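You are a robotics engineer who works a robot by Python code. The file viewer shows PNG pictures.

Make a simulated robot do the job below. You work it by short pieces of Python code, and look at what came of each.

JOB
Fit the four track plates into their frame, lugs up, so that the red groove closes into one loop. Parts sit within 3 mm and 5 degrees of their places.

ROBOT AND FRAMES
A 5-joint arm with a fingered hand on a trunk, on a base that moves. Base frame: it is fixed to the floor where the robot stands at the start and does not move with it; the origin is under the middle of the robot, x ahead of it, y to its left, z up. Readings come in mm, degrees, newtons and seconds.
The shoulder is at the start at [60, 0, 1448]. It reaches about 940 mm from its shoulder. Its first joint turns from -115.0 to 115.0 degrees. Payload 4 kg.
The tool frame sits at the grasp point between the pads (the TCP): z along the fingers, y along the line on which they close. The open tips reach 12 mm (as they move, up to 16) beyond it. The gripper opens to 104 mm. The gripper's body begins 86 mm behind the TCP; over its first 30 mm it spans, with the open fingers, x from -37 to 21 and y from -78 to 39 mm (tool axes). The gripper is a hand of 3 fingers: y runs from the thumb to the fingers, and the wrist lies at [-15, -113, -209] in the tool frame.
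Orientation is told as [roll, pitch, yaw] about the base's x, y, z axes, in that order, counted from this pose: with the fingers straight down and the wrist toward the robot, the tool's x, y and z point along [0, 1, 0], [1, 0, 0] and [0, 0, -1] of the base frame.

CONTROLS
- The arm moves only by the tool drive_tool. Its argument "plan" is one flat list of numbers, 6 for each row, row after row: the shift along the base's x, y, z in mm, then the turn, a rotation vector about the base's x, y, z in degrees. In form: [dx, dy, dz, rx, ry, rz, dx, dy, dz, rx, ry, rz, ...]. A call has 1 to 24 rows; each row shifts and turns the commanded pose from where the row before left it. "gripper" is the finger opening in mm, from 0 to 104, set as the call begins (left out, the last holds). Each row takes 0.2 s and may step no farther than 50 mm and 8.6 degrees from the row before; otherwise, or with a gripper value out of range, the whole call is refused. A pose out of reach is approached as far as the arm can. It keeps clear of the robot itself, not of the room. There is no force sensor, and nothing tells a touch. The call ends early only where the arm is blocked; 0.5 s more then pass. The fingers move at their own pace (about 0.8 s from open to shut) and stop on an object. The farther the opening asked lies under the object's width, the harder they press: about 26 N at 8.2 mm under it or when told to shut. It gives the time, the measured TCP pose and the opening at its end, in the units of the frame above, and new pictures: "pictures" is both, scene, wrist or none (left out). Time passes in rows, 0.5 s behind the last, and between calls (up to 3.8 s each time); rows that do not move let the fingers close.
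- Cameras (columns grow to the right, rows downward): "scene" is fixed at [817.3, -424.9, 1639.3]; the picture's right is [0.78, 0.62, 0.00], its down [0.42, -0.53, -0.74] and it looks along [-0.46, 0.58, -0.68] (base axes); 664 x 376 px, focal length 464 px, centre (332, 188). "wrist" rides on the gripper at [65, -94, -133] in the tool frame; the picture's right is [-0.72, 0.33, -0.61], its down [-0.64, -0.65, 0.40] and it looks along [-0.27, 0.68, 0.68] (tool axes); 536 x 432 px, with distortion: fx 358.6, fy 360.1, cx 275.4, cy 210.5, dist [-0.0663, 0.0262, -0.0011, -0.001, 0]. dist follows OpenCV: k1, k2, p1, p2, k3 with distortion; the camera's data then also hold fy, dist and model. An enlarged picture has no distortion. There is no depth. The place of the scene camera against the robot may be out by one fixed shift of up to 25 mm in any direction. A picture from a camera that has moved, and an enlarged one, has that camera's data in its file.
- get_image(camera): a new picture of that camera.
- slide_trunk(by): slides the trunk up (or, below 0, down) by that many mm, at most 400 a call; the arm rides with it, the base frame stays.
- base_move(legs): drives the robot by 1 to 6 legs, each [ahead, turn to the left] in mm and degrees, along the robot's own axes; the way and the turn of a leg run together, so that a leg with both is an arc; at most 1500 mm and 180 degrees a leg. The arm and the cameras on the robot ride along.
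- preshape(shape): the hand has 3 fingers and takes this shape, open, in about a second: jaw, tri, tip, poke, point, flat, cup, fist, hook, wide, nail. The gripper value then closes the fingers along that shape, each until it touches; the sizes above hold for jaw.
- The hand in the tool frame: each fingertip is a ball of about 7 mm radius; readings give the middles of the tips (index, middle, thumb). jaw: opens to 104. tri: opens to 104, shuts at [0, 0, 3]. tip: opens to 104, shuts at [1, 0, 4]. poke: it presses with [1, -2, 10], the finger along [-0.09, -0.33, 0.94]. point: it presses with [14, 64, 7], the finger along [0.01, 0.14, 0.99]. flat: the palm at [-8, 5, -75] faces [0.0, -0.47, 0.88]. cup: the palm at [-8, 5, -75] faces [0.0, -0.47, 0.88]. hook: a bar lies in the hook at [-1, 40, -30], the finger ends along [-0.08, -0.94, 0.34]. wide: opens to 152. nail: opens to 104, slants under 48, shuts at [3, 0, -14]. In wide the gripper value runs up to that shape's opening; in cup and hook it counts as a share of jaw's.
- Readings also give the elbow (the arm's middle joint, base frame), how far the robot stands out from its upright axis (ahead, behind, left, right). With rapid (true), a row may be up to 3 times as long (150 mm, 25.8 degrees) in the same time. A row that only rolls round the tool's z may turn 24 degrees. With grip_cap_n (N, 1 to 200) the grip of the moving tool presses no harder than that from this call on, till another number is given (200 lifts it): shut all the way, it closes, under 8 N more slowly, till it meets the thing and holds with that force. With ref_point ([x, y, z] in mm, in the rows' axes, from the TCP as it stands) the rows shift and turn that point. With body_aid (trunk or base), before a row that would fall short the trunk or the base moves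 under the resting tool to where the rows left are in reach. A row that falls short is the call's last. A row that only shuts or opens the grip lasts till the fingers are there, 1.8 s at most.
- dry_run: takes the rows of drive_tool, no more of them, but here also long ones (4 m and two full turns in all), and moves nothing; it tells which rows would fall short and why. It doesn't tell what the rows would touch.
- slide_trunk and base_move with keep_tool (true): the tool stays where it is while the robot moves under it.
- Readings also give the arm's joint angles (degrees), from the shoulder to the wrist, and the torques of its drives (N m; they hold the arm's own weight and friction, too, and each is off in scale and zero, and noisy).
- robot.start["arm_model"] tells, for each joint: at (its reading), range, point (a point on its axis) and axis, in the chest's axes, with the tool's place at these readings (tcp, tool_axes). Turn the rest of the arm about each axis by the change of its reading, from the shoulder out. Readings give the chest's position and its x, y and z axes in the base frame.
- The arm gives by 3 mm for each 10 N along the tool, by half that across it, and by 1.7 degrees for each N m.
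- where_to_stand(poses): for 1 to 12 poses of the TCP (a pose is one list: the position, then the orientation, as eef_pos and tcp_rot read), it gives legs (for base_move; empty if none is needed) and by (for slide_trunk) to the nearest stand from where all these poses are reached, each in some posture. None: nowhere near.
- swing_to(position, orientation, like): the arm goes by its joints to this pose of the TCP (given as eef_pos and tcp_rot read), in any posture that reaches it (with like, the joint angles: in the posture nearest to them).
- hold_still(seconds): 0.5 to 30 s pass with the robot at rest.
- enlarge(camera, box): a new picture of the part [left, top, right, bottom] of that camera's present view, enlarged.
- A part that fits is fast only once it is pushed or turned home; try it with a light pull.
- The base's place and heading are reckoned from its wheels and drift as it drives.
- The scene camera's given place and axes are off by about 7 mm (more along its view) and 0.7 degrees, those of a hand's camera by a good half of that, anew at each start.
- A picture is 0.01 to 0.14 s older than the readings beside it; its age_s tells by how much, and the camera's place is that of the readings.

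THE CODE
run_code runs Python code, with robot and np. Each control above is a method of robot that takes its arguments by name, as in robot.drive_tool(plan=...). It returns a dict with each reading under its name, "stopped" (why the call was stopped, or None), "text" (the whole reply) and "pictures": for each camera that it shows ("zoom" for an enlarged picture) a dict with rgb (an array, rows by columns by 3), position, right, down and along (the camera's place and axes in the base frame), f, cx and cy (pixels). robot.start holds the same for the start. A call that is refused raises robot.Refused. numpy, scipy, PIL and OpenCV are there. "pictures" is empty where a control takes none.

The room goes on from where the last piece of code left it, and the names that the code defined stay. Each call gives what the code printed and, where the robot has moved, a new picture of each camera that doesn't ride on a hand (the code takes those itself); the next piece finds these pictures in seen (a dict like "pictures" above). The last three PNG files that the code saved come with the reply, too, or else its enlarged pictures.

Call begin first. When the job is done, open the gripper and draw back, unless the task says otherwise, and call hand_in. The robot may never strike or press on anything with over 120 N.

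Request:
begin()

```text
The code runs in /workdir/runs/start0.
t: 0.0
eef_pos: [296.9, -140.3, 1019.0]
tcp_rot: [0.2, 0.0, -34.2]
grip_width: 103.6
shape: jaw
fingertips: [[5.9, 58.1, 3.6], [-11.8, 58.7, 4.4], [0.1, -58.4, 2.2]]
joint angles: [34.0, 67.4, 0.0, 146.5, 0.0, -70.9, 0.3]
joint torques: [0.24, -14.13, -0.17, 2.49, -0.01, -0.65, 0.03]
elbow: [331.6, -181.0, 1542.9]
trunk travel left (down, up): [-961.0, 29.0]
robot x, y, heading: [-2.7, 1.3, 0.1]
stands out: [415.0, 286.0, 326.0, 326.0]
chest position: [0.7, -0.6, 1447.6]
chest axes: [[1.0, 0.0, 0.0], [0.0, 1.0, 0.0], [0.0, 0.0, 1.0]]
at 0 s; pictures: scene
```

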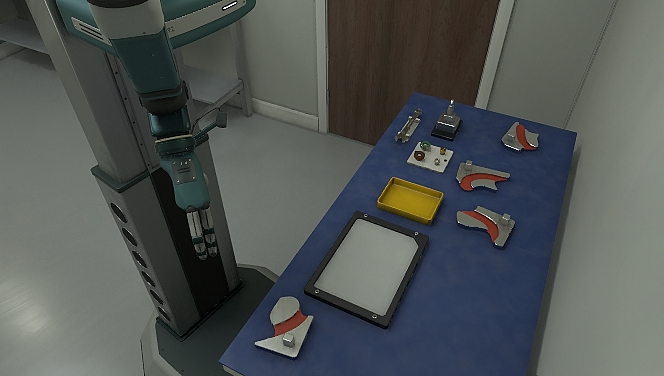

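```python
import json
from PIL import Image
s=robot.start
for k,v in s.items():
    if k!='pictures': print(k, v)
for k,v in s['pictures'].items():
    print(k,{a:b for a,b in v.items() if a!='rgb'})
r=robot.enlarge(camera='scene',box=[230,200,450,376])
print(r['text'])
r=robot.enlarge(camera='scene',box=[430,110,570,260])
r=robot.enlarge(camera='scene',box=[240,285,330,365])
```

```text
stopped None
text t: 0.0
eef_pos: [296.9, -140.3, 1019.0]
tcp_rot: [0.2, 0.0, -34.2]
grip_width: 103.6
shape: jaw
fingertips: [[5.9, 58.1, 3.6], [-11.8, 58.7, 4.4], [0.1, -58.4, 2.2]]
joint angles: [34.0, 67.4, 0.0, 146.5, 0.0, -70.9, 0.3]
joint torques: [0.24, -14.13, -0.17, 2.49, -0.01, -0.65, 0.03]
elbow: [331.6, -181.0, 1542.9]
trunk travel left (down, up): [-961.0, 29.0]
robot x, y, heading: [-2.7, 1.3, 0.1]
stands out: [415.0, 286.0, 326.0, 326.0]
chest position: [0.7, -0.6, 1447.6]
chest axes: [[1.0, 0.0, 0.0], [0.0, 1.0, 0.0], [0.0, 0.0, 1.0]]
t 0.0
eef_pos [296.9, -140.3, 1019.0]
tcp_rot [0.2, 0.0, -34.2]
grip_width 103.6
shape jaw
fingertips [[5.9, 58.1, 3.6], [-11.8, 58.7, 4.4], [0.1, -58.4, 2.2]]
joint angles [34.0, 67.4, 0.0, 146.5, 0.0, -70.9, 0.3]
joint torques [0.24, -14.13, -0.17, 2.49, -0.01, -0.65, 0.03]
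elbow [331.6, -181.0, 1542.9]
trunk travel left (down, up) [-961.0, 29.0]
robot x, y, heading [-2.7, 1.3, 0.1]
stands out [415.0, 286.0, 326.0, 326.0]
chest position [0.7, -0.6, 1447.6]
chest axes [[1.0, 0.0, 0.0], [0.0, 1.0, 0.0], [0.0, 0.0, 1.0]]
arm_model {'at': [34.01, 67.4, 0.0, 146.46, 0.0, -70.86, 0.31], 'range': [[-112.0, 112.0], [-18.0, 155.0], [0.0, 0.0], [2.0, 147.0], [0.0, 0.0], [-115.0, 115.0], [-172.0, 172.0]], 'point': [[60.0, 0.0, -99.9], [60.0, 0.0, 0.1], [137.9, -52.6, 39.2], [331.6, -183.3, 96.0], [304.9, -165.3, -19.0], [193.5, -90.1, -219.3], [228.5, -113.7, -275.2]], 'axis': [[0.0, 0.0, -1.0], [0.5593, 0.829, 0.0], [0.0, 0.0, 0.0], [0.5593, 0.829, 0.0], [0.0, 0.0, 0.0], [0.5593, 0.829, 0.0], [0.499, -0.3366, -0.7986]], 'slides': [False, False, False, False, False, False, False], 'tcp': [296.2, -140.9, -428.5], 'tool_axes': [[0.5628, 0.8266, 0.0033], [0.8266, -0.5628, 0.0001], [0.0019, 0.0027, -1.0]]}
scene {'position': array([ 817.3, -424.9, 1639.3]), 'right': array([0.7832, 0.6218, 0.    ]), 'down': array([ 0.4211, -0.5304, -0.7358]), 'along': array([-0.4575,  0.5762, -0.6772]), 'f': 464.4, 'cx': 332.0, 'cy': 188.0, 'age_s': 0.021}
wrist {'position': array([ 253.7,  -35.4, 1152.7]), 'right': array([-0.1353, -0.7803,  0.6106]), 'down': array([-0.8992, -0.1622, -0.4064]), 'along': array([ 0.4161, -0.604 , -0.6797]), 'f': 358.6, 'cx': 275.4, 'cy': 210.5, 'fy': 360.1, 'dist': array([-0.0663,  0.0262, -0.0011, -0.001 ,  0.    ]), 'model': 'radial', 'age_s': 0.023}
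2.14 times; it has an f, cx and cy of its own
at 0 s; pictures: 002_zoom.png, 003_zoom.png, 004_zoom.png
```

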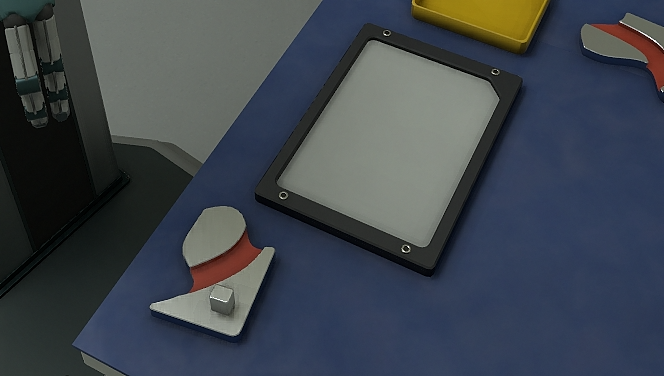

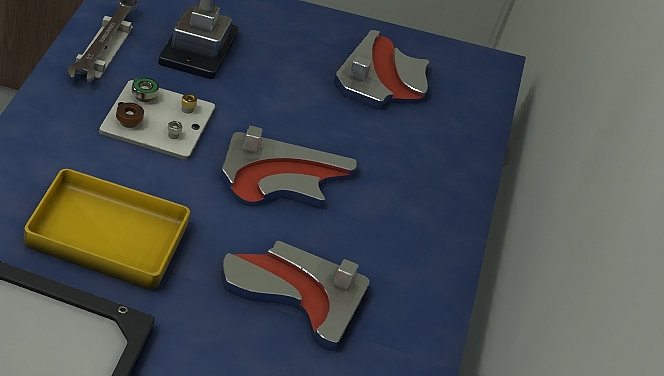

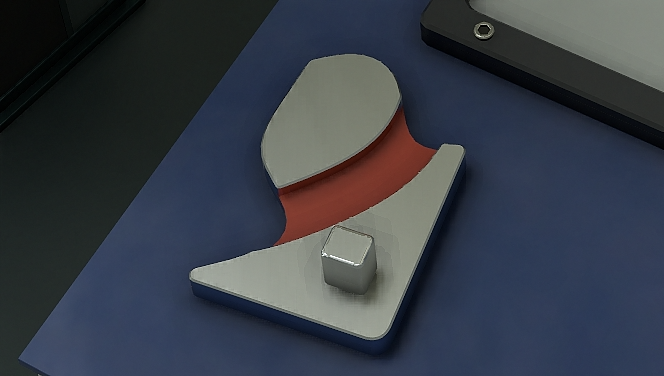

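```python
r=robot.get_image(camera='wrist')
Image.fromarray(r['pictures']['wrist']['rgb']).save('w0.png')
sc=robot.start['pictures']['scene']
def ray(c,u,v):
    if 'dist' in c and c.get('dist') is not None:
        import cv2
        K=np.array([[c['f'],0,c['cx']],[0,c['fy'],c['cy']],[0,0,1.]])
        p=cv2.undistortPoints(np.array([[[u,v]]],float),K,np.array(c['dist'],float))[0,0]
        x,y=p
    else:
        x=(u-c['cx'])/c['f'];y=(v-c['cy'])/c.get('fy',c['f'])
    d=np.array(c['along'])+x*np.array(c['right'])+y*np.array(c['down'])
    return d/np.linalg.norm(d)
def onz(c,u,v,z):
    d=ray(c,u,v);p=np.array(c['position']);return p+d*(z-p[2])/d[2]
for z in (750,800,850,900):
    print(z,[onz(sc,u,v,z)[:2].round() .tolist() for u,v in [(219,361),(415,92),(577,132),(305,290),(357,212),(429,236),(387,325),(289,338),(506,216),(469,162),(505,140)]])
r=robot.enlarge(camera='scene',box=[445,150,525,200])
r=robot.enlarge(camera='scene',box=[445,198,530,255])
```

```text
750 [[358.0, -212.0], [132.0, 925.0], [674.0, 1038.0], [382.0, 24.0], [328.0, 299.0], [522.0, 344.0], [578.0, 66.0], [434.0, -87.0], [646.0, 533.0], [468.0, 679.0], [508.0, 851.0]]
800 [[384.0, -224.0], [171.0, 849.0], [682.0, 956.0], [407.0, -1.0], [355.0, 258.0], [538.0, 301.0], [592.0, 38.0], [456.0, -106.0], [656.0, 479.0], [487.0, 617.0], [525.0, 780.0]]
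850 [[410.0, -236.0], [209.0, 773.0], [690.0, 874.0], [431.0, -26.0], [383.0, 218.0], [555.0, 258.0], [605.0, 11.0], [477.0, -125.0], [666.0, 425.0], [507.0, 555.0], [543.0, 708.0]]
900 [[436.0, -248.0], [248.0, 697.0], [698.0, 791.0], [455.0, -52.0], [410.0, 177.0], [572.0, 214.0], [618.0, -17.0], [499.0, -144.0], [675.0, 371.0], [527.0, 493.0], [560.0, 636.0]]
at 0 s; pictures: w0.png
```

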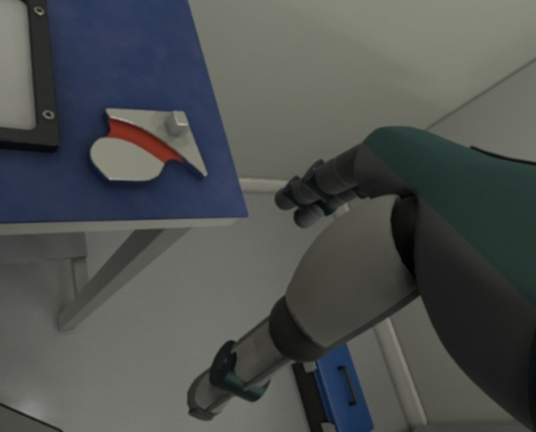

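```python
import cv2
w0=r0=robot.get_image(camera='wrist')['pictures']['wrist']
def tri(obs):
    A=np.zeros((3,3));b=np.zeros(3)
    for c,u,v in obs:
        d=ray(c,u,v);M=np.eye(3)-np.outer(d,d);A+=M;b+=M@np.array(c['position'])
    p=np.linalg.solve(A,b)
    res=[np.linalg.norm(np.cross(ray(c,u,v),p-np.array(c['position']))) for c,u,v in obs]
    return p,res
print(tri([(w0,247,216),(sc,219.5,361.5)]))
print(tri([(w0,48.5,114.5),(sc,317.5,291.5)]))
print(tri([(w0,39,10.5),(sc,374.5,316.5)]))
def proj(c,P):
    P=np.asarray(P,float);D=P-np.array(c['position'])
    z=D@np.array(c['along']);x=D@np.array(c['right'])/z;y=D@np.array(c['down'])/z
    if c.get('dist') is not None:
        k1,k2,p1,p2,k3=c['dist'];r2=x*x+y*y
        f=1+k1*r2+k2*r2*r2+k3*r2**3
        x,y=x*f+2*p1*x*y+p2*(r2+2*x*x),y*f+p1*(r2+2*y*y)+2*p2*x*y
    u=c['f']*x+c['cx'];v=c.get('fy',c['f'])*y+c['cy']
    u=np.where(z>0,u,-1e4)
    return np.stack([u,v],-1)
def top(c,x0,x1,y0,y1,z,s=2.0,grid=None):
    # picture: up = +x, left = +y
    xs=x1-(np.arange(int((x1-x0)*s))+.5)/s; ys=y1-(np.arange(int((y1-y0)*s))+.5)/s
    X,Y=np.meshgrid(xs,ys,indexing='ij')
    uv=proj(c,np.stack([X,Y,np.full_like(X,z)],-1)).astype(np.float32)
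    im=cv2.remap(np.ascontiguousarray(c['rgb']),uv[...,0],uv[...,1],cv2.INTER_CUBIC)
    if grid:
        for x in range(int(np.ceil(x0/grid)*grid),int(x1)+1,grid):
            r_=int((x1-x)*s);cv2.line(im,(0,r_),(8,r_),(255,255,0),1);cv2.putText(im,str(x),(9,r_+4),0,0.35,(255,255,0),1)
        for y in range(int(np.ceil(y0/grid)*grid),int(y1)+1,grid):
            c_=int((y1-y)*s);cv2.line(im,(c_,0),(c_,8),(255,255,0),1);cv2.putText(im,str(y),(c_-12,19),0,0.35,(255,255,0),1)
    return im
def save(im,n): Image.fromarray(im).save(n)
```

```text
(array([ 416.769736  , -243.46895069,  867.21343739]), [np.float64(4.332963374685452), np.float64(4.332963374685486)])
(array([466.90808244, -41.96655651, 885.86392584]), [np.float64(9.767886877960903), np.float64(9.767886877960933)])
(array([583.64979076, -19.01687058, 882.1101612 ]), [np.float64(11.274291476867624), np.float64(11.274291476867637)])
at 0 s; pictures: none, as the robot has not moved
```

```python
Z={}
for n,b in dict(A=[240,285,330,365],F=[295,200,440,335],B=[445,198,530,255],C=[445,150,525,200],D=[485,112,555,160],all=[215,85,590,376]).items():
    Z[n]=robot.enlarge(camera='scene',box=b)['pictures']['zoom']
im=top(Z['all'],200,800,-300,900,878,s=1.2,grid=100)
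save(im,'top.png')
ims=[top(Z['A'],400,560,-200,-40,878,3,20),top(Z['B'],560,720,300,460,878,3,20),top(Z['C'],470,630,460,620,878,3,20),top(Z['D'],500,660,630,790,878,3,20)]
save(np.vstack([np.hstack(ims[:2]),np.hstack(ims[2:])]),'pl.png')
save(top(Z['F'],370,650,-60,280,884,3,20),'fr.png')
```

```text
at 0 s; pictures: top.png, pl.png, fr.png
```

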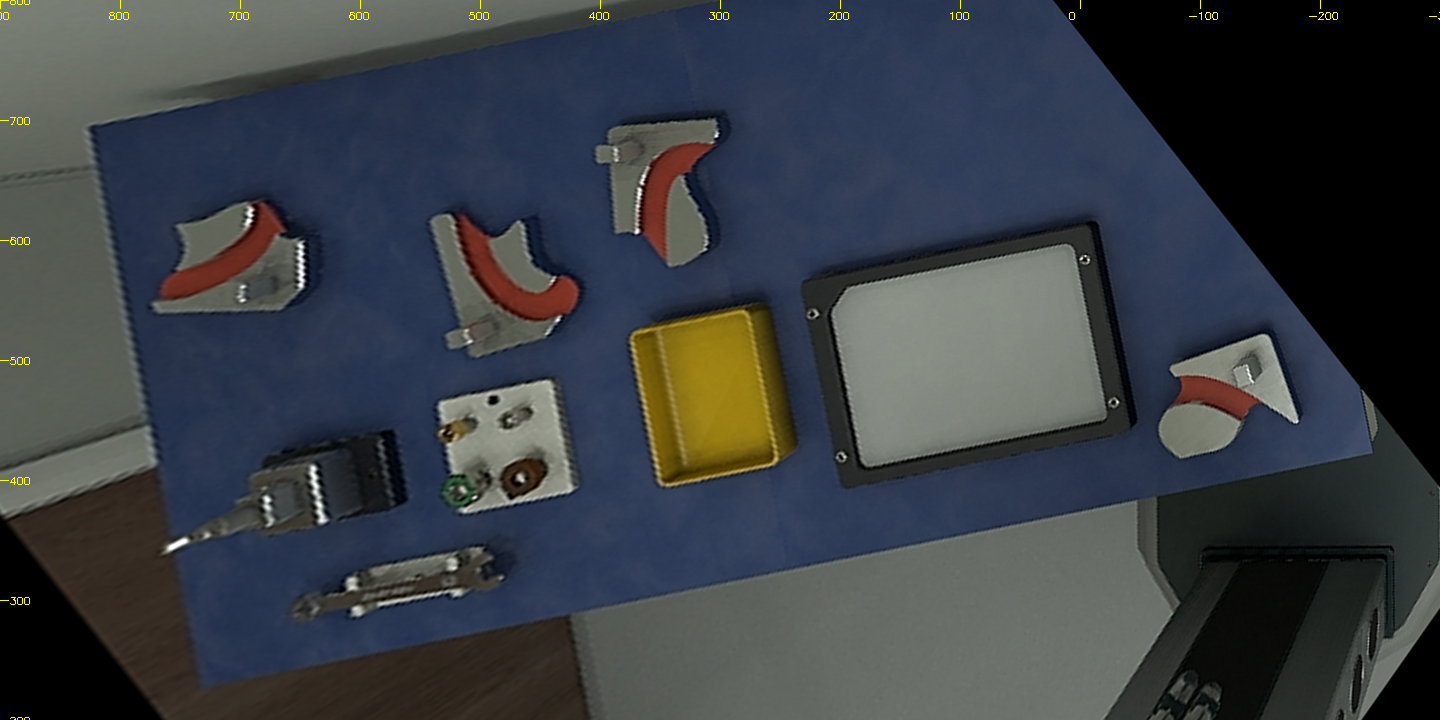

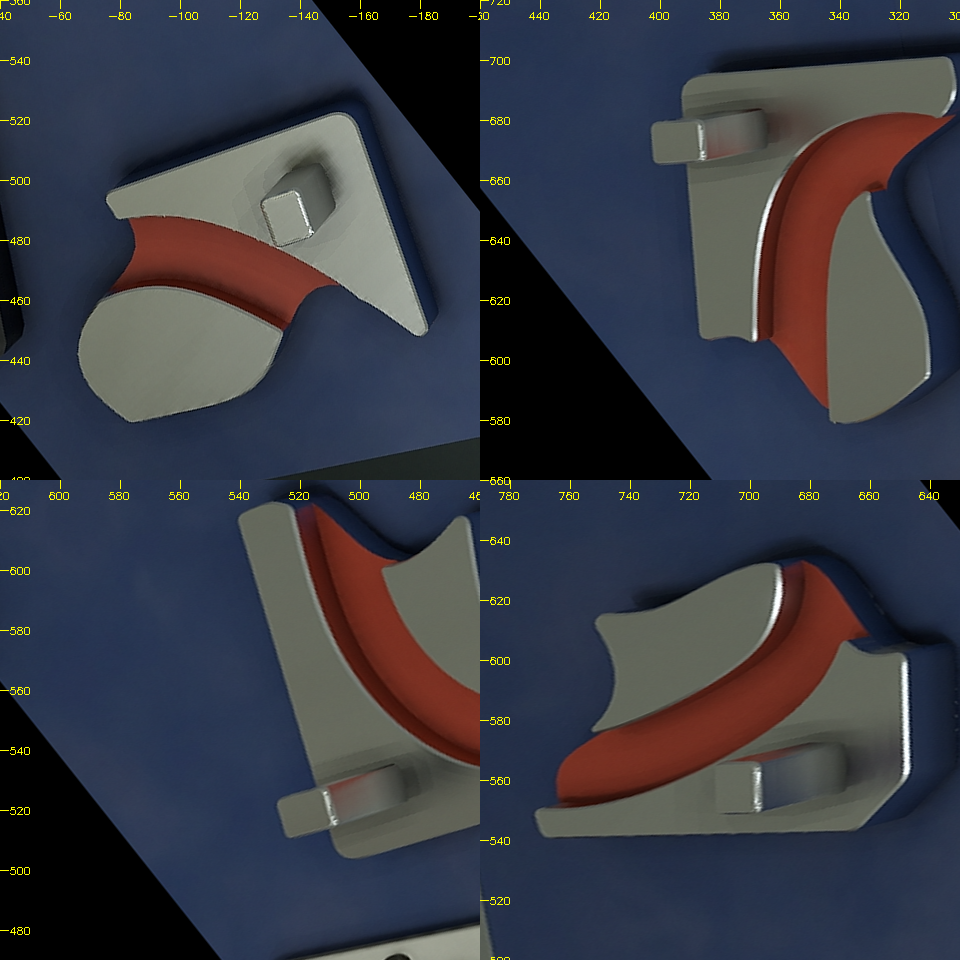

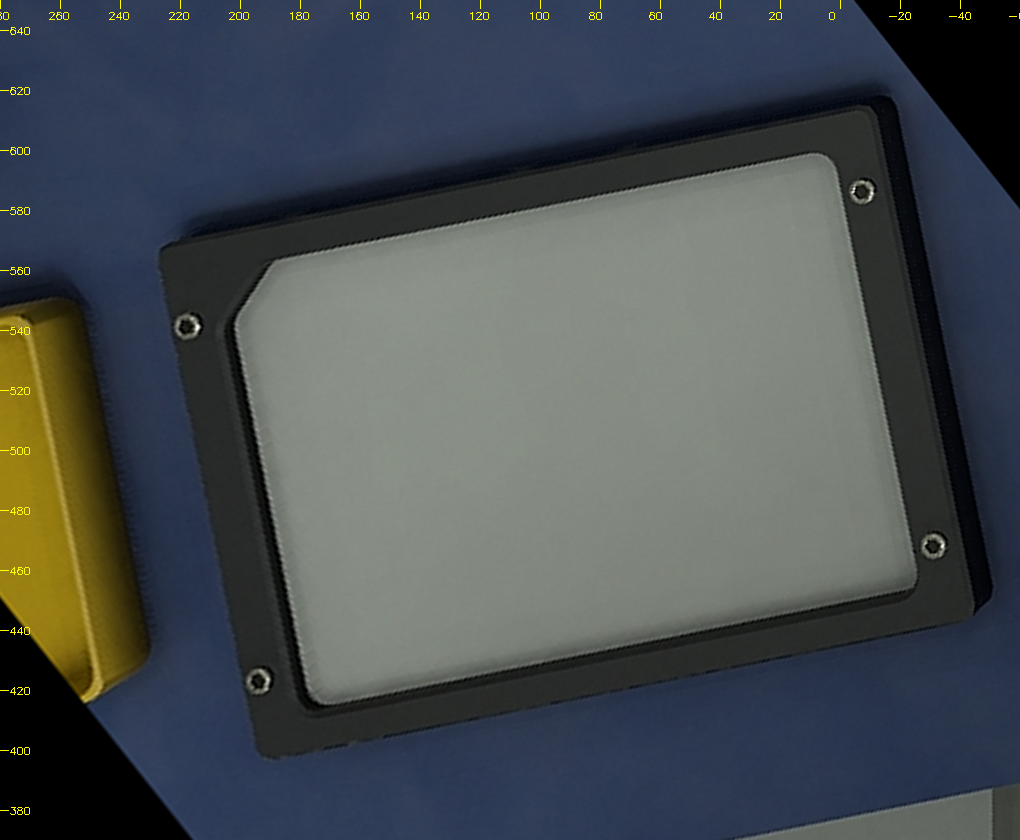

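```python
import time
from scipy.spatial.transform import Rotation as Rot
from scipy.optimize import least_squares
AM=robot.start['arm_model']
R0=np.array([[0,1,0],[1,0,0],[0,0,-1.]]).T
def rpy2R(r): return Rot.from_euler('xyz',r,degrees=True).as_matrix()@R0
def R2rpy(R): return Rot.from_matrix(R@R0.T).as_euler('xyz',degrees=True)
def Rz(a): return Rot.from_euler('z',a,degrees=True).as_matrix()
JI=[0,1,3,5,6]
_T=Rot.from_matrix(np.array(AM['tool_axes']).T).as_matrix()
def fk_chest(q,pts=False):
    R=np.eye(3);t=np.zeros(3);P=[]
    for j in JI:
        a=np.array(AM['axis'][j]);a/=np.linalg.norm(a);p=np.array(AM['point'][j])
        P.append(R@p+t)
        Rj=Rot.from_rotvec(a*np.radians(q[j]-AM['at'][j])).as_matrix()
        t=R@(p-Rj@p)+t;R=R@Rj
    out=(R@np.array(AM['tcp'])+t,R@_T)
    return out+(P,) if pts else out
print(fk_chest([0,0,0,0,0,0,0],True))
r=robot.enlarge(camera='scene',box=[100,220,340,376])
r=robot.enlarge(camera='scene',box=[0,0,300,200])
for sh in ['tri','tip','nail','jaw']:
    r=robot.preshape(shape=sh)
    print(sh,r['grip_width'],r['fingertips'])
    for g in (40,16):
        r=robot.drive_tool(plan=[0]*6,gripper=g)
        print('   ',g,r['grip_width'],r['fingertips'],r['eef_pos'],r['tcp_rot'],r['t'])
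print(r['text'])
```

```text
(array([ 95.35919269,  15.11116874, 929.52146779]), array([[-2.95527666e-05, -7.98685182e-01,  6.01749099e-01],
       [ 9.99999996e-01,  2.54913510e-05,  8.29454183e-05],
       [-8.15866740e-05,  6.01749100e-01,  7.98685179e-01]]), [array([ 60. ,   0. , -99.9]), array([60. ,  0. ,  0.1]), array([ 9.73849125e+01, -4.73983164e-02,  3.39459140e+02]), array([ 6.00612134e+01, -2.63452798e-02,  6.94112324e+02]), array([ 5.99896588e+01, -1.52502312e-02,  7.64160627e+02])])
tri 102.2 [[7.6, 58.4, 3.1], [-9.0, 59.5, 4.1], [0.1, -58.4, 2.2]]
    40 40.5 [[8.3, 26.7, 4.0], [-9.0, 26.7, 2.9], [0.2, -28.2, 3.0]] [296.9, -140.3, 1019.0] [0.2, 0.0, -34.2] 2.5
    16 12.3 [[8.5, 14.6, 4.1], [-9.1, 14.1, 4.1], [0.2, -13.6, 4.0]] [296.9, -140.3, 1019.0] [0.2, 0.0, -34.2] 3.9
tip 99.3 [[0.3, 58.0, 3.8], [-8.2, -3.3, -46.4], [0.0, -57.7, 2.3]]
    40 40.2 [[-0.2, 26.1, 4.7], [-8.7, -3.7, -47.2], [0.0, -28.1, 3.1]] [296.9, -140.3, 1019.0] [0.2, 0.0, -34.2] 6.5
    16 13.2 [[1.0, 8.8, 3.2], [-8.9, -3.5, -48.2], [-0.6, -11.6, 1.1]] [296.9, -140.3, 1019.0] [0.2, 0.0, -34.2] 7.8
nail 96.4 [[0.2, 57.2, 1.9], [-9.2, -3.7, -47.2], [0.2, -57.9, 2.7]]
    40 40.6 [[0.8, 26.3, -14.3], [-8.1, -3.7, -48.0], [1.3, -27.7, -14.6]] [296.9, -140.3, 1019.0] [0.2, 0.0, -34.2] 10.3
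    16 16.0 [[2.8, 14.4, -13.8], [-8.1, -3.7, -48.0], [1.7, -16.1, -14.8]] [296.9, -140.3, 1019.0] [0.2, 0.0, -34.2] 11.6
jaw 93.4 [[4.6, 56.3, 3.7], [-10.4, 51.5, 3.8], [2.2, -58.3, 1.9]]
    40 37.3 [[5.8, 26.3, 4.3], [-10.5, 27.6, 4.2], [-0.2, -26.7, 3.6]] [296.9, -140.3, 1019.0] [0.2, 0.0, -34.2] 14.4
    16 13.4 [[5.4, 13.8, 3.8], [-10.9, 14.3, 4.5], [-0.1, -13.1, 2.1]] [296.9, -140.3, 1019.0] [0.2, 0.0, -34.2] 15.8
t: 15.8
eef_pos: [296.9, -140.3, 1019.0]
tcp_rot: [0.2, 0.0, -34.2]
grip_width: 13.4
shape: jaw
fingertips: [[5.4, 13.8, 3.8], [-10.9, 14.3, 4.5], [-0.1, -13.1, 2.1]]
joint angles: [34.0, 67.4, 0.0, 146.5, 0.0, -70.9, 0.3]
joint torques: [-0.05, -14.1, -0.26, 2.08, 0.0, -0.67, 0.02]
elbow: [331.6, -181.0, 1542.9]
joints allow a turn about the tool's z of: [0.0, 0.0]
trunk travel left (down, up): [-961.0, 29.0]
robot x, y, heading: [-2.7, 1.3, 0.1]
stands out: [415.0, 286.0, 326.0, 326.0]
chest position: [0.7, -0.6, 1447.6]
chest axes: [[1.0, 0.0, 0.0], [0.0, 1.0, 0.0], [0.0, 0.0, 1.0]]
at 16 s; pictures: scene, 015_zoom.png, 016_zoom.png
```

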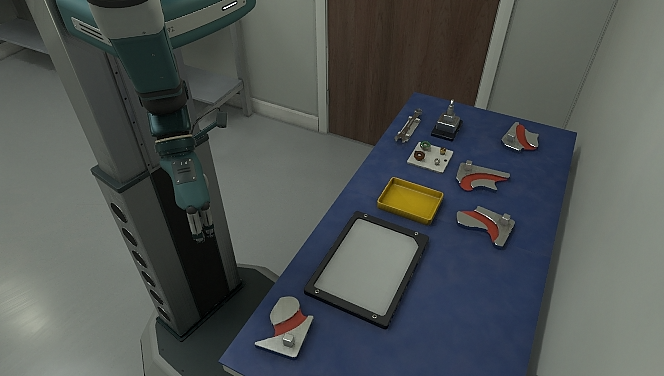

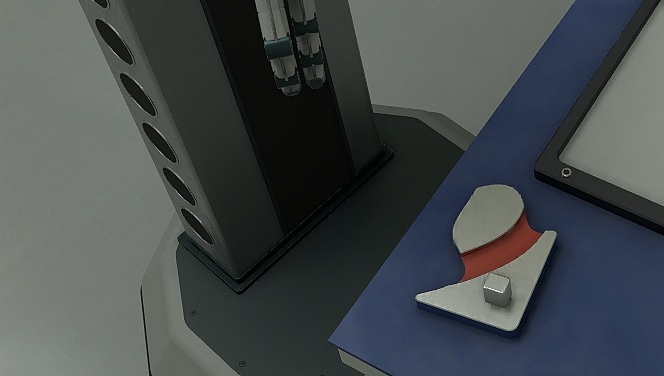

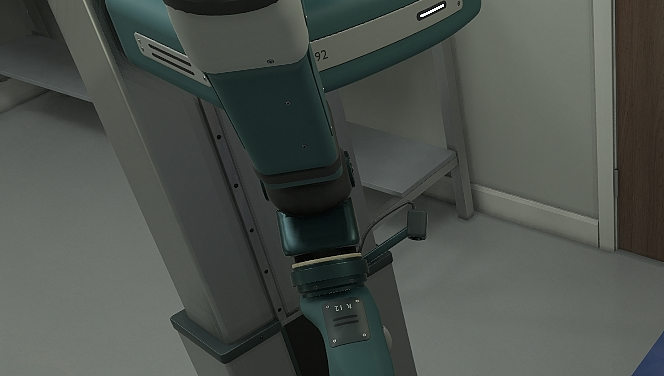

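```python
def Ry(a): return Rot.from_euler('y',a,degrees=True).as_matrix()
T0=np.array([[0,-0.798685,0.601749],[1,0,0],[0,0.601749,0.798685]])
t0=np.array([35.3,15.1,235.4])
L1=np.hypot(37.385,339.36);A1=np.degrees(np.arctan2(37.385,339.36))
L2=np.hypot(37.32,354.65);A2=-np.degrees(np.arctan2(37.32,354.65))
S={'r':r}
def upd(r):
    S['r']=r;return r
def shoulder(r=None):
    r=r or S['r'];h=r['robot x, y, heading'][2]
    return np.array(r['chest position'])+Rz(h)@np.array([60,0,0.]),h
def ik(P,th,ro,sh=None,h=None):
    if sh is None: sh,h=shoulder()
    Rl=Ry(180-th)@Rz(ro);w=Rl@t0;d=np.array(P,float)-sh
    D=np.hypot(d[0],d[1]);az=np.degrees(np.arctan2(d[1],d[0])-np.arcsin(w[1]/D))
    rad=np.sqrt(D*D-w[1]**2)-w[0];zz=d[2]-w[2];L=np.hypot(rad,zz)
    c=(L*L-L1*L1-L2*L2)/(2*L1*L2)
    ok=abs(c)<=1;e=np.degrees(np.arccos(np.clip(c,-1,1)))
    a1=np.degrees(np.arctan2(rad,zz))-np.degrees(np.arctan2(L2*np.sin(np.radians(e)),L1+L2*np.cos(np.radians(e))))
    q2=a1-A1;q4=e+A1-A2;q6=180-th-q2-q4
    q=np.array([((h-az)+180)%360-180,q2,0,q4,0,q6,ro])
    ok=ok and abs(q[0])<111 and -17<q2<154 and 3<q4<146.8 and abs(q6)<114 and abs(ro)<171.5
    return Rz(az)@Rl@T0,q,ok,az
def cur(r=None):
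    r=r or S['r'];q=r['joint angles']
    return np.array(r['eef_pos']),180-q[1]-q[3]-q[5],q[6]
def show(r=None):
    r=r or S['r'];print('t',r['t'],'pos',r['eef_pos'],'rot',r['tcp_rot'],'grip',r['grip_width'],'q',r['joint angles'],'stopped',r['stopped'])
P,th,ro=cur();print(P,th,ro);R,q,ok,az=ik(P,th,ro);print(R2rpy(R),q,ok,az)
def mkrows(wps,step=30,astep=6,start=None):
    # wps: list of (P,th,ro)
    P,th,ro=cur();Rp=rpy2R(S['r']['tcp_rot']);Pp=P.copy()
    if start is not None: Pp,Rp,th,ro=start;P=Pp.copy()
    rows=[]
    for (P2,th2,ro2) in wps:
        P2=np.array(P2,float)
        Ra=ik(P,th,ro);Rb=ik(P2,th2,ro2)
        ang=abs(th2-th)+abs(ro2-ro)+abs((Ra[3]-Rb[3]+180)%360-180)
        n=int(max(1,np.ceil(np.linalg.norm(P2-P)/step),np.ceil(ang/astep)))
        for i in range(1,n+1):
            f=i/n;Pi=P+(P2-P)*f;Ri,q,ok,az=ik(Pi,th+(th2-th)*f,ro+(ro2-ro)*f)
            if not ok: raise Exception('unreachable %s %s'%(Pi,q.round(1)))
            rows.append(np.r_[Pi-Pp,Rot.from_matrix(Ri@Rp.T).as_rotvec(degrees=True)]);Pp=Pi;Rp=Ri
        P,th,ro=P2,th2,ro2
    return rows,(Pp,Rp,th,ro)
def go(wps,step=30,astep=6,verbose=True,start=None,**kw):
    rows,end=mkrows(wps,step,astep,start)
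    for i in range(0,len(rows),24):
        r=upd(robot.drive_tool(plan=[float(x) for x in np.concatenate(rows[i:i+24])],**kw))
        if r['stopped']: print('STOPPED',r['text']);break
    S['cmd']=end
    if verbose: show();print('   err',(np.array(r['eef_pos'])-end[0]).round(1),Rot.from_matrix(rpy2R(r['tcp_rot'])@end[1].T).as_rotvec(degrees=True).round(2))
    return r
rows,end=mkrows([([330,-140,1080],37,0),([420,0,1080],5,0)])
d=robot.dry_run(plan=[float(x) for x in np.concatenate(rows)]);print(d['text'])
```

```text
[ 296.9 -140.3 1019. ] 37.0 0.3
[ 1.80543981e-01 -4.35009436e-03 -3.40527971e+01] [ 33.91319198  67.46237073   0.         146.51665591   0.
 -70.97902665   0.3       ] True -33.81319197685311
Traceback (most recent call last):
  File "code6", line 54, in <module>
    rows,end=mkrows([([330,-140,1080],37,0),([420,0,1080],5,0)])
             ~~~~~~^^^^^^^^^^^^^^^^^^^^^^^^^^^^^^^^^^^^^^^^^^^^^
  File "code6", line 42, in mkrows
    if not ok: raise Exception('unreachable %s %s'%(Pi,q.round(1)))
               ^^^^^^^^^^^^^^^^^^^^^^^^^^^^^^^^^^^^^^^^^^^^^^^^^^^^
Exception: unreachable [ 307.93333333 -140.2        1039.33333333] [ 32.6  62.1   0.  148.3   0.  -67.4   0.2]
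at 16 s; pictures: none, as the robot has not moved
```

```python
wp=[([400,-150,1040],37,0),([470,20,1050],5,0)]
rows,end=mkrows(wp)
d=robot.dry_run(plan=[float(x) for x in np.concatenate(rows)]);print(d['text'])
r=go(wp,gripper=60,pictures='wrist')
print(r['text'])
save(r['pictures']['wrist']['rgb'],'w.png')
```

```text
every row is in reach
fingertips at the last pose, as now bent (base frame): [[479.0, 26.0, 1039.0], [480.0, 9.0, 1039.0], [457.0, 19.0, 1055.0]]
t 19.1 pos [468.8, 19.9, 1050.3] rot [0.0, 32.0, 0.9] grip 59.6 q [-0.7, 53.4, 0.0, 111.3, 0.0, 10.4, -0.2] stopped None
   err [-1.2 -0.1  0.3] [-0.    0.    0.14]
t: 19.1
eef_pos: [468.8, 19.9, 1050.3]
tcp_rot: [0.0, 32.0, 0.9]
grip_width: 59.6
shape: jaw
fingertips: [[5.7, 36.5, 4.8], [-10.7, 37.0, 3.9], [-0.2, -37.6, 3.5]]
joint angles: [-0.7, 53.4, 0.0, 111.3, 0.0, 10.4, -0.2]
joint torques: [-0.23, -18.82, -0.03, -3.68, 0.04, -0.11, 0.03]
elbow: [355.1, 5.5, 1619.1]
joints allow a turn about the tool's z of: [0.0, 0.0]
trunk travel left (down, up): [-961.0, 29.0]
robot x, y, heading: [-2.7, 1.3, 0.1]
stands out: [552.0, 286.0, 326.0, 326.0]
chest position: [0.7, -0.4, 1447.6]
chest axes: [[1.0, 0.0, 0.0], [0.0, 1.0, -0.0002], [0.0, 0.0002, 1.0]]
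at 19 s; pictures: scene, w.png
```

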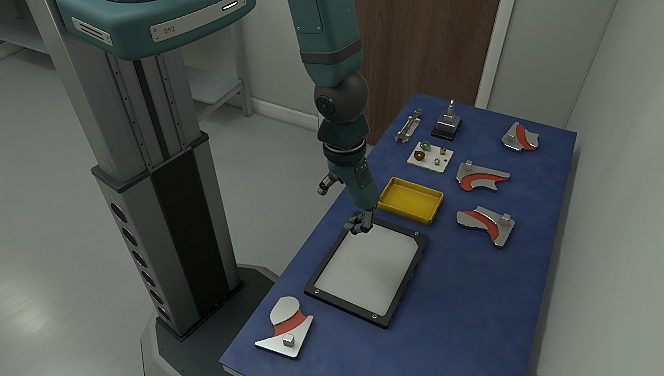

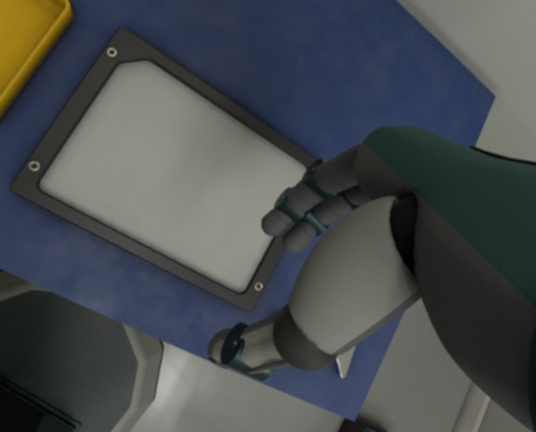

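```python
def wpic(): 
    return robot.get_image(camera='wrist')['pictures']['wrist']
def zoomat(cam,c,P,half=30):
    uv=proj(c,np.array(P,float));H,W=c['rgb'].shape[:2]
    hw=half*W/H
    u=np.clip(uv[0],hw,W-hw);v=np.clip(uv[1],half,H-half)
    return robot.enlarge(camera=cam,box=[float(u-hw),float(v-half),float(u+hw),float(v+half)])['pictures']['zoom']
w=wpic()
SCR=[onz(w,u,v,882) for u,v in [(112,52),(34,166),(259,286)]]
print(SCR)
SCR.append(SCR[0]+SCR[2]-SCR[1])
z=zoomat('wrist',w,SCR[0],36);print({k:v for k,v in z.items() if k!='rgb'},z['rgb'].shape);print({k:v for k,v in w.items() if k!='rgb'})
save(z['rgb'],'z.png')
VIEWS=[]
def view(tag,pts,half=36):
    w=wpic();zs={}
    for i,p in enumerate(pts):
        uv=proj(w,p)
        if 12<uv[0]<524 and 12<uv[1]<420: zs[i]=zoomat('wrist',w,p,half)
    VIEWS.append(dict(tag=tag,r={k:v for k,v in S['r'].items() if k!='pictures'},w=w,z=zs))
view('v0',SCR)
for i,(p,th,ro) in enumerate([([500,-10,1040],0,30),([520,60,1040],0,-50),([500,130,1040],0,-110),([440,30,1020],25,-15),([440,-30,1020],20,60),([500,20,1030],0,110),([560,0,1030],-20,30)]):
    go([(p,th,ro)]);view('v%d'%(i+1),SCR)
ims=[v['w']['rgb'] for v in VIEWS]
save(np.vstack([np.hstack(ims[:4]),np.hstack(ims[4:8])]),'views.png')
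```

```text
[array([542.73279676, 192.51224572, 882.        ]), array([429.45516019, 170.84098737, 882.        ]), array([471.44595443, -44.44768345, 882.        ])]
{'position': array([ 458.6,   84.4, 1214. ]), 'right': array([ 0.6136, -0.7092,  0.347 ]), 'down': array([-0.757 , -0.6534,  0.0035]), 'along': array([ 0.2243, -0.2649, -0.9379]), 'f': 2041.9, 'cx': 1219.7, 'cy': 1136.2, 'age_s': 0.038} (434, 536, 3)
{'position': array([ 458.6,   84.4, 1214. ]), 'right': array([ 0.6136, -0.7092,  0.347 ]), 'down': array([-0.757 , -0.6534,  0.0035]), 'along': array([ 0.2243, -0.2649, -0.9379]), 'f': 358.6, 'cx': 275.4, 'cy': 210.5, 'fy': 360.1, 'dist': array([-0.0663,  0.0262, -0.0011, -0.001 ,  0.    ]), 'model': 'radial', 'age_s': 0.038}
t 20.9 pos [500.6, -9.8, 1040.7] rot [0.0, 37.1, -35.6] grip 59.6 q [5.3, 58.0, 0.0, 102.1, 0.0, 19.9, 30.2] stopped None
   err [0.6 0.2 0.7] [ 0.06  0.09 -0.32]
t 24.5 pos [519.4, 60.7, 1038.9] rot [-0.1, 36.9, 59.9] grip 59.6 q [-9.6, 60.8, 0.0, 94.3, 0.0, 24.8, -50.3] stopped None
   err [-0.6  0.7 -1.1] [ 0.04 -0.12  0.31]
t 27.3 pos [501.6, 128.9, 1042.7] rot [0.2, 37.0, 131.4] grip 59.6 q [-21.1, 57.6, 0.0, 102.9, 0.0, 19.6, -110.3] stopped None
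   err [ 1.6 -1.1  2.7] [-0.11  0.12 -0.02]
t 32.4 pos [438.9, 30.8, 1018.8] rot [-6.4, 12.7, 15.8] grip 59.6 q [-3.8, 56.5, 0.0, 127.7, 0.0, -29.3, -14.8] stopped None
   err [-1.1  0.8 -1.2] [ 0.03  0.04 -0.17]
t 36.0 pos [440.4, -29.8, 1019.3] rot [19.2, 25.4, -60.2] grip 59.6 q [10.3, 57.6, 0.0, 129.0, 0.0, -26.7, 60.0] stopped None
   err [ 0.4  0.2 -0.7] [ 0.03 -0.04 -0.04]
t 39.2 pos [500.9, 20.2, 1030.4] rot [0.0, 37.0, -110.9] grip 59.6 q [1.0, 56.4, 0.0, 111.5, 0.0, 12.1, 109.7] stopped None
   err [0.9 0.2 0.4] [ 0.   -0.    0.09]
t 43.3 pos [560.1, 2.3, 1029.6] rot [-16.9, 53.5, -45.6] grip 59.6 q [3.5, 77.6, 0.0, 61.0, 0.0, 61.6, 29.9] stopped None
   err [ 0.1  2.3 -0.4] [0.02 0.23 0.04]
at 43 s; pictures: scene, z.png
```

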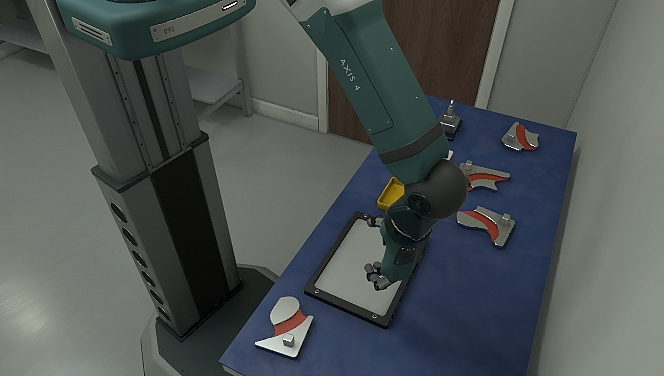

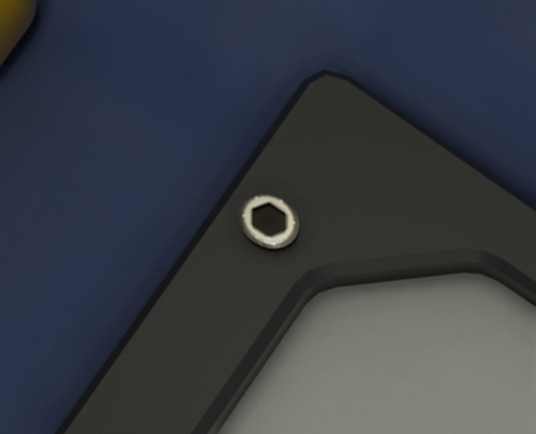

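```python
import os;print(os.getcwd(),os.listdir('.')[-12:])
from scipy import ndimage as ndi
def findscrew(z,near=None):
    g=z['rgb'].astype(float).mean(2);g=ndi.gaussian_filter(g,0.8)
    best=None
    for thr in (110,90,75,130,60):
        m=g>thr
        lab,n=ndi.label(~m)
        for i in range(1,n+1):
            mm=lab==i;a=mm.sum()
            if a<60 or a>4000: continue
            ys,xs=np.nonzero(mm)
            if ys.min()==0 or xs.min()==0 or ys.max()==g.shape[0]-1 or xs.max()==g.shape[1]-1: continue
            hull=cv2.contourArea(cv2.convexHull(np.c_[xs,ys].astype(np.int32)))
            if a/max(hull,1)<0.95: continue
            ring=ndi.binary_dilation(mm,iterations=4)&~mm
            if g[mm].mean()>55: continue
            d=0 if near is None else np.hypot(xs.mean()-near[0],ys.mean()-near[1])
            if best is None or d<best[0]: best=(d,xs.mean()+.5,ys.mean()+.5,a)
        if best: break
    return best
tiles=[]
for v in VIEWS:
    row=[];v['uv']={}
    for i in range(4):
        if i in v['z']:
            z=v['z'][i];b=findscrew(z,proj(z,SCR[i]));im=z['rgb'].copy()
            if b: v['uv'][i]=b[1:3];cv2.circle(im,(int(b[1]),int(b[2])),40,(255,0,0),3)
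            row.append(cv2.resize(im,(200,162)))
        else: row.append(np.zeros((162,200,3),np.uint8))
    tiles.append(np.vstack(row))
save(np.hstack(tiles),'t.png')
ims=[cv2.resize(v['w']['rgb'],(400,322)) for v in VIEWS]
save(np.vstack([np.hstack(ims[:4]),np.hstack(ims[4:8])]),'views.png')
```

```text
/workdir/runs/start0 ['.new', 'top.png', '.mark', 'w.png', '.shown', 'z.png', 'pl.png', 'fr.png', 'printed.txt', 'views.png', 'w0.png', 'pics']
at 43 s; pictures: t.png, views.png
```

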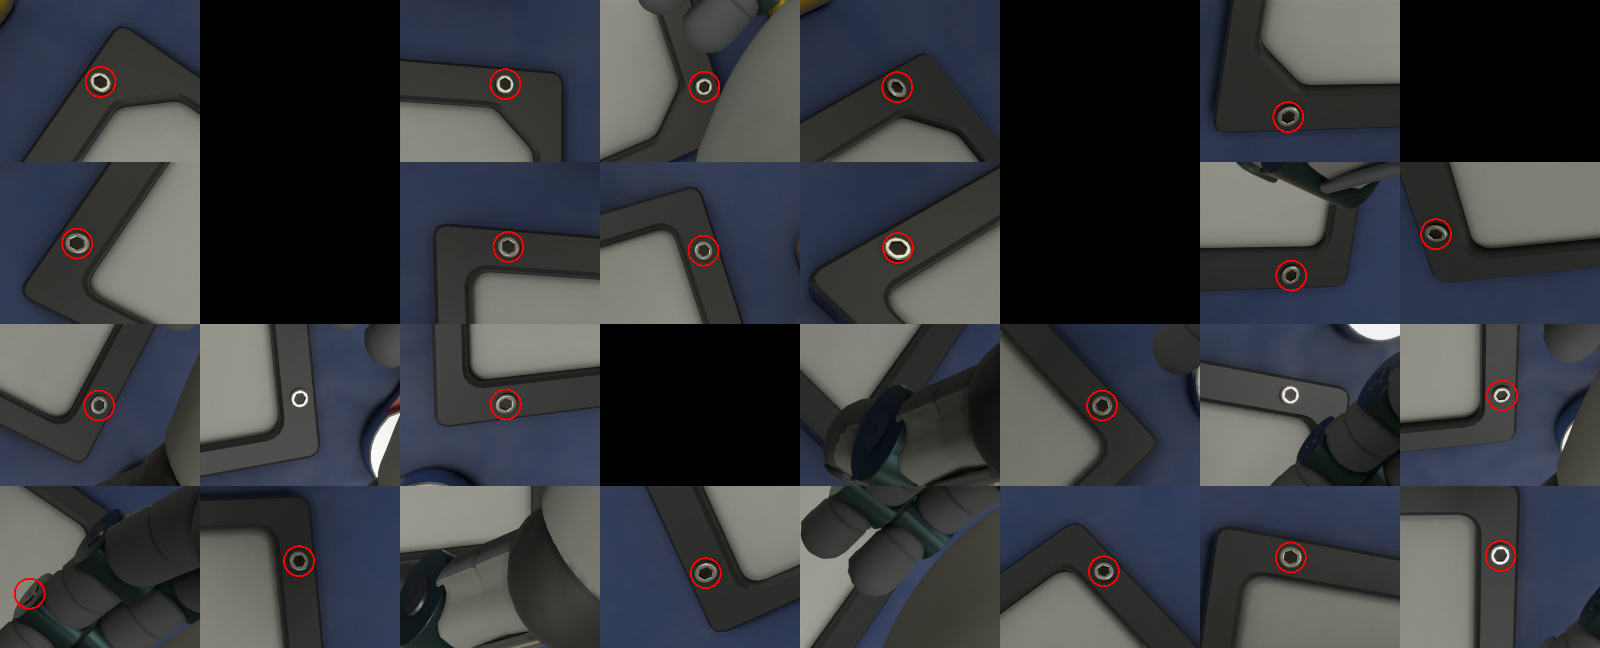

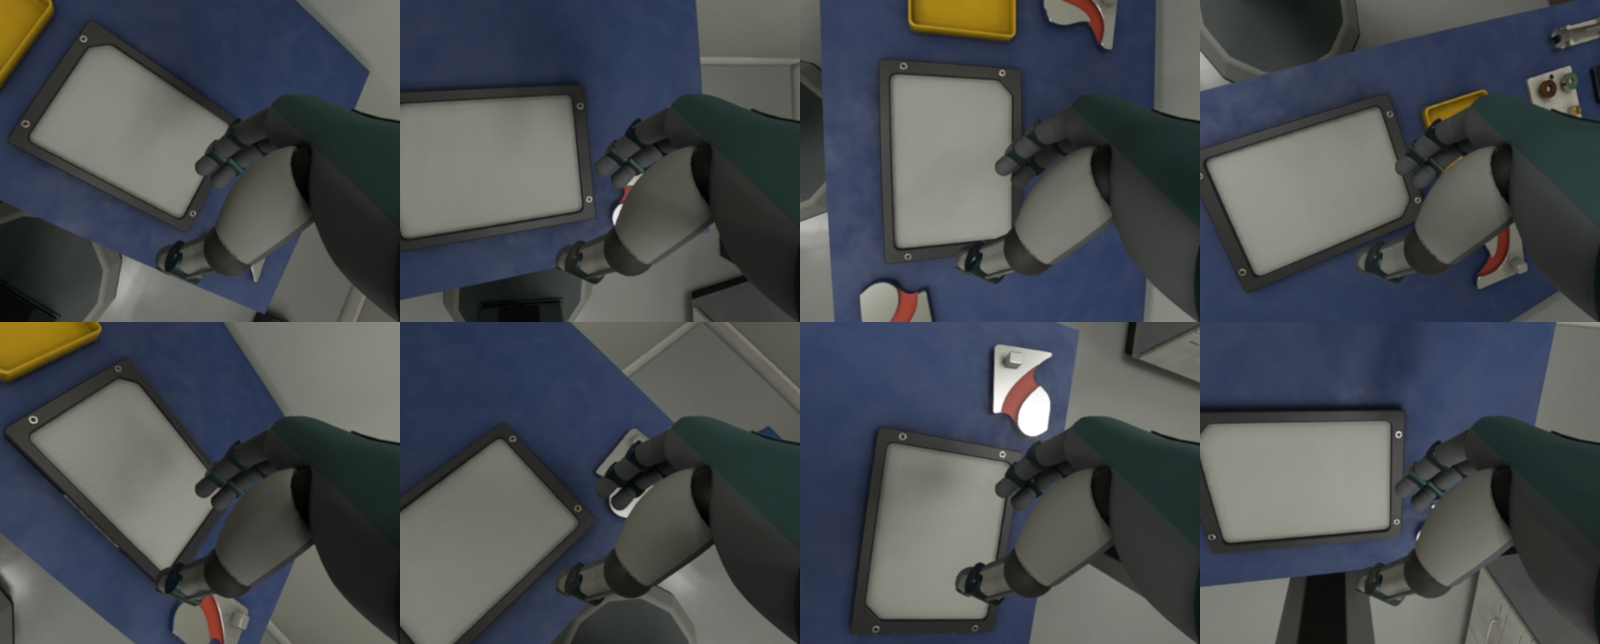

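```python
VIEWS[0]['uv'].pop(3,None)
def findscrew(z,near=None,maxd=70):
    g=z['rgb'].astype(float).mean(2);g=ndi.gaussian_filter(g,0.8)
    best=None
    for thr in (110,90,75,130,160,60):
        m=g>thr
        lab,n=ndi.label(~m)
        sz=np.bincount(lab.ravel())
        for i in range(1,n+1):
            a=sz[i]
            if a<60 or a>6000: continue
            mm=lab==i
            ys,xs=np.nonzero(mm)
            if ys.min()==0 or xs.min()==0 or ys.max()==g.shape[0]-1 or xs.max()==g.shape[1]-1: continue
            hull=cv2.contourArea(cv2.convexHull(np.c_[xs,ys].astype(np.int32)))
            if a/max(hull,1)<0.97: continue
            if g[mm].mean()>0.72*thr: continue
            d=0 if near is None else np.hypot(xs.mean()-near[0],ys.mean()-near[1])
            if d>maxd: continue
            if best is None or d<best[0]: best=(d,xs.mean()+.5,ys.mean()+.5,a)
        if best: break
    return best
for k in (1,6):
    v=VIEWS[k];b=findscrew(v['z'][2],proj(v['z'][2],SCR[2]));print(b)
    if b: v['uv'][2]=b[1:3]
def camR(c):
    M=np.array([c['right'],c['down'],c['along']],float).T
    U,_,Vt=np.linalg.svd(M);return U@Vt
def corr(c,he):
    R=camR(c);R2=R@Rot.from_rotvec(he[3:6],degrees=True).as_matrix()
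    d=dict(c);d['position']=np.array(c['position'])+R@he[:3];d['right'],d['down'],d['along']=R2.T;return d
def resid(x,pr=True):
    he=x[:6];P=x[6:18].reshape(4,3);out=[]
    for v in VIEWS:
        for i,uv in v['uv'].items():
            c=corr(v['z'][i],he);d=np.linalg.norm(P[i]-c['position'])
            out+=list((proj(c,P[i])-np.array(uv))/c['f']*d)
    if pr: out+=list(he[:3]/4*0.5)+list(he[3:]/0.4*0.5)
    return np.array(out)
x0=np.r_[np.zeros(6),np.ravel(SCR)]
sol=least_squares(resid,x0);print(sol.x[:6].round(2));P=sol.x[6:].reshape(4,3);print(P.round(1));print(resid(sol.x,False).round(1),resid(sol.x,False).std())
print([np.linalg.norm(P[i]-P[(i+1)%4]).round(2) for i in range(4)],np.linalg.norm(P[0]-P[2]),np.linalg.norm(P[1]-P[3]))
J=sol.jac;print(np.sqrt(np.diag(np.linalg.inv(J.T@J))).round(2)*0.5)
for v in VIEWS:
    r_=v['r'];R=rpy2R(r_['tcp_rot']);print((R.T@(v['w']['position']-np.array(r_['eef_pos']))).round(1),Rot.from_matrix(R.T@camR(v['w'])).as_rotvec(degrees=True).round(2))
```

```text
(np.float64(15.603253563520552), np.float64(267.9597875569044), np.float64(200.69878603945372), np.int64(659))
(np.float64(37.7438967616136), np.float64(242.6868613138686), np.float64(190.13941605839415), np.int64(685))
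[ 2.41 -0.81 -6.14 -0.18  0.02  1.09]
[[550.9 197.3 873.4]
 [432.1 176.3 874.7]
 [471.  -48.  874.9]
 [589.4 -27.3 874.1]]
[ 0.2 -0.6  0.2 -0.4 -0.2 -0.8  0.6  0.8  0.7  0.5 -0.5 -0.  -1.   0.1
 -0.4 -0.2 -1.1  0.7 -0.7  0.8  0.4 -0.3 -0.6 -0.1 -0.2 -0.2  0.8 -1.2
  0.5 -1.5 -0.   0.4  0.3  0.8  0.1  1.6  0.4  1.5  0.1 -0.5  0.  -0.5
  0.3 -0.7] 0.6703393355296108
[np.float64(120.69), np.float64(227.64), np.float64(120.18), np.float64(227.92)] 257.97805177676275 257.34575913766923
[1.23  1.055 1.195 0.155 0.195 0.185 0.55  0.58  0.985 0.475 0.5   0.665
 0.35  0.385 0.89  0.415 0.415 0.875]
[  64.7  -94.5 -134. ] [-38.84  47.89 134.33]
[  65.3  -94.4 -133.2] [-38.86  48.09 134.16]
[  63.2  -95.  -133.8] [-38.84  47.98 134.5 ]
[  64.7  -94.2 -132. ] [-39.05  47.88 134.23]
[  63.9  -95.2 -132. ] [-38.89  48.11 134.3 ]
[  63.3  -95.1 -132.2] [-38.9   47.92 134.45]
[  65.8  -93.  -133.9] [-38.8   47.98 134.2 ]
[  63.3  -93.9 -134. ] [-38.86  47.92 134.21]
at 43 s; pictures: none, as the robot has not moved
```

```python
HE=sol.x[:6].copy();SCR=[p.copy() for p in P]
# mean camera mount in tool frame (nominal as reported)
cp=np.mean([rpy2R(v['r']['tcp_rot']).T@(v['w']['position']-np.array(v['r']['eef_pos'])) for v in VIEWS],0)
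CPn=np.array([65,-94,-133.]);CRn=Rot.from_matrix([rpy2R(v['r']['tcp_rot']).T@camR(v['w']) for v in VIEWS]).mean().as_matrix()
print(cp,CRn.T.round(3))
def lookpose(Pw,th,ro,dist=260,px=(170,150)):
    d=np.array([(px[0]-275.4)/358.6,(px[1]-210.5)/360,1]);d/=np.linalg.norm(d)
    pt=CPn+CRn@d*dist
    P=np.array(Pw,float)+[0,0,100]
    for i in range(20):
        R=ik(P,th,ro)[0];P=np.array(Pw)-R@pt
    return (P,th,ro)
def zoombox(cam,c,pts,pad=8):
    uv=proj(c,np.array(pts,float));H,W=c['rgb'].shape[:2]
    lo=uv.min(0)-pad;hi=uv.max(0)+pad;ce=(lo+hi)/2
    half=min(max((hi[1]-lo[1])/2,(hi[0]-lo[0])/2*H/W),H/2);hw=half*W/H
    u=np.clip(ce[0],hw,W-hw);v=np.clip(ce[1],half,H-half)
    return robot.enlarge(camera=cam,box=[float(u-hw),float(v-half),float(u+hw),float(v+half)])['pictures']['zoom']
def circ(c,r,z): return [[c[0]+r*np.cos(a),c[1]+r*np.sin(a),z] for a in np.linspace(0,6.28,12)]
PV={'A':[],'B':[],'C':[],'D':[]}
cA=[470,-135,872]
for th,ro in [(5,0),(0,70),(0,-70),(25,20)]:
    lp=lookpose(cA,th,ro,290);print(lp,ik(*lp)[1:3])
```

```text
[  64.27204373  -94.4170292  -133.13990255] [[-0.719  0.326 -0.614]
 [-0.642 -0.652  0.404]
 [-0.268  0.685  0.678]]
(array([ 396.62260342, -183.10773018,  995.12460945]), 5, 0) (array([ 30.92593609,  60.93638712,   0.        , 111.79027647,
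         0.        ,   2.27333641,   0.        ]), True)
(array([ 392.90240513, -102.7758083 ,  997.99931675]), 0, 70) (array([ 23.58190254,  59.33230946,   0.        , 121.46967169,
         0.        ,  -0.80198115,  70.        ]), True)
(array([ 510.86319213, -207.88783982,  997.99931675]), 0, -70) (array([ 21.62227447,  68.95493659,   0.        ,  84.67620313,
         0.        ,  26.36886028, -70.        ]), True)
(array([ 350.01710083, -139.64540413,  963.87377   ]), 25, 20) (array([ 30.51797702,  68.77220142,   0.        , 130.86086531,
         0.        , -44.63306673,  20.        ]), True)
at 43 s; pictures: none, as the robot has not moved
```

```python
def pview(name,cen,rad=72):
    w=wpic();z=zoombox('wrist',w,circ(cen,rad,cen[2]))
    d=dict(r={k:v for k,v in S['r'].items() if k!='pictures'},w=w,z=z);PV[name].append(d);return d
go([([520,-60,1040],0,30)])
for th,ro in [(0,-70),(5,0),(0,70),(25,20)]:
    go([lookpose(cA,th,ro,300)]);pview('A',cA)
go([([380,-170,1020],30,0)])
sc=robot.get_image(camera='scene')['pictures']['scene']
SZ=[]
for i,(u,v) in enumerate([(415,234),(365.5,216),(317.5,291.5),(374.5,316.5)]):
    z=robot.enlarge(camera='scene',box=[u-55.3,v-31.3,u+55.3,v+31.3])['pictures']['zoom'];b=findscrew(z,(332,188));print(b);SZ.append((z,b))
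ims=[v['z']['rgb'] for v in PV['A']]
save(np.vstack([np.hstack(ims[:2]),np.hstack(ims[2:4])]),'views.png')
ims=[z['rgb'][88:288,232:432] for z,b in SZ]
save(cv2.resize(np.hstack(ims),None,fx=2,fy=2),'t.png')
```

```text
t 44.6 pos [519.9, -62.3, 1041.6] rot [0.2, 36.8, -41.1] grip 59.6 q [11.5, 59.3, 0.0, 97.6, 0.0, 22.8, 29.8] stopped None
   err [-0.1 -2.3  1.6] [-0.01 -0.25 -0.01]
t 48.8 pos [511.5, -209.2, 1007.1] rot [0.0, 36.9, 48.4] grip 59.6 q [21.6, 67.7, 0.0, 85.5, 0.0, 26.8, -70.1] stopped None
   err [ 0.9 -0.4 -0.9] [ 0.07 -0.06 -0.02]
t 52.3 pos [393.3, -182.2, 1006.3] rot [0.0, 32.1, -31.0] grip 59.6 q [30.8, 59.1, 0.0, 113.3, 0.0, 2.8, 0.2] stopped None
   err [-1.6  0.4  1.3] [ 0.05  0.09 -0.14]
t 55.6 pos [392.1, -102.2, 1007.3] rot [-0.1, 37.0, -93.5] grip 59.6 q [23.3, 57.7, 0.0, 122.4, 0.0, 0.1, 70.1] stopped None
   err [-0.3 -0.1 -0.7] [ 0.01  0.08 -0.06]
t 58.8 pos [345.5, -137.5, 972.0] rot [8.4, 13.1, -46.4] grip 59.6 q [30.3, 67.5, 0.0, 132.5, 0.0, -45.1, 19.7] stopped None
   err [-0.1 -0.2 -0.5] [-0.16  0.04  0.34]
t 60.2 pos [381.1, -168.7, 1020.6] rot [-0.1, 6.9, -30.2] grip 59.6 q [30.3, 57.9, 0.0, 133.4, 0.0, -41.4, 0.1] stopped None
   err [1.1 1.3 0.6] [-0.13 -0.03  0.15]
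(np.float64(9.74278222868375), np.float64(341.60833333333335), np.float64(185.04166666666666), np.int64(120))
(np.float64(4.644602237832233), np.float64(333.57894736842104), np.float64(183.98245614035088), np.int64(114))
(np.float64(2.1958819868853325), np.float64(330.7085889570552), np.float64(187.23006134969324), np.int64(163))
(np.float64(1.2944982357770212), np.float64(332.9950980392157), np.float64(187.30392156862746), np.int64(204))
at 60 s; pictures: scene, views.png, t.png
```

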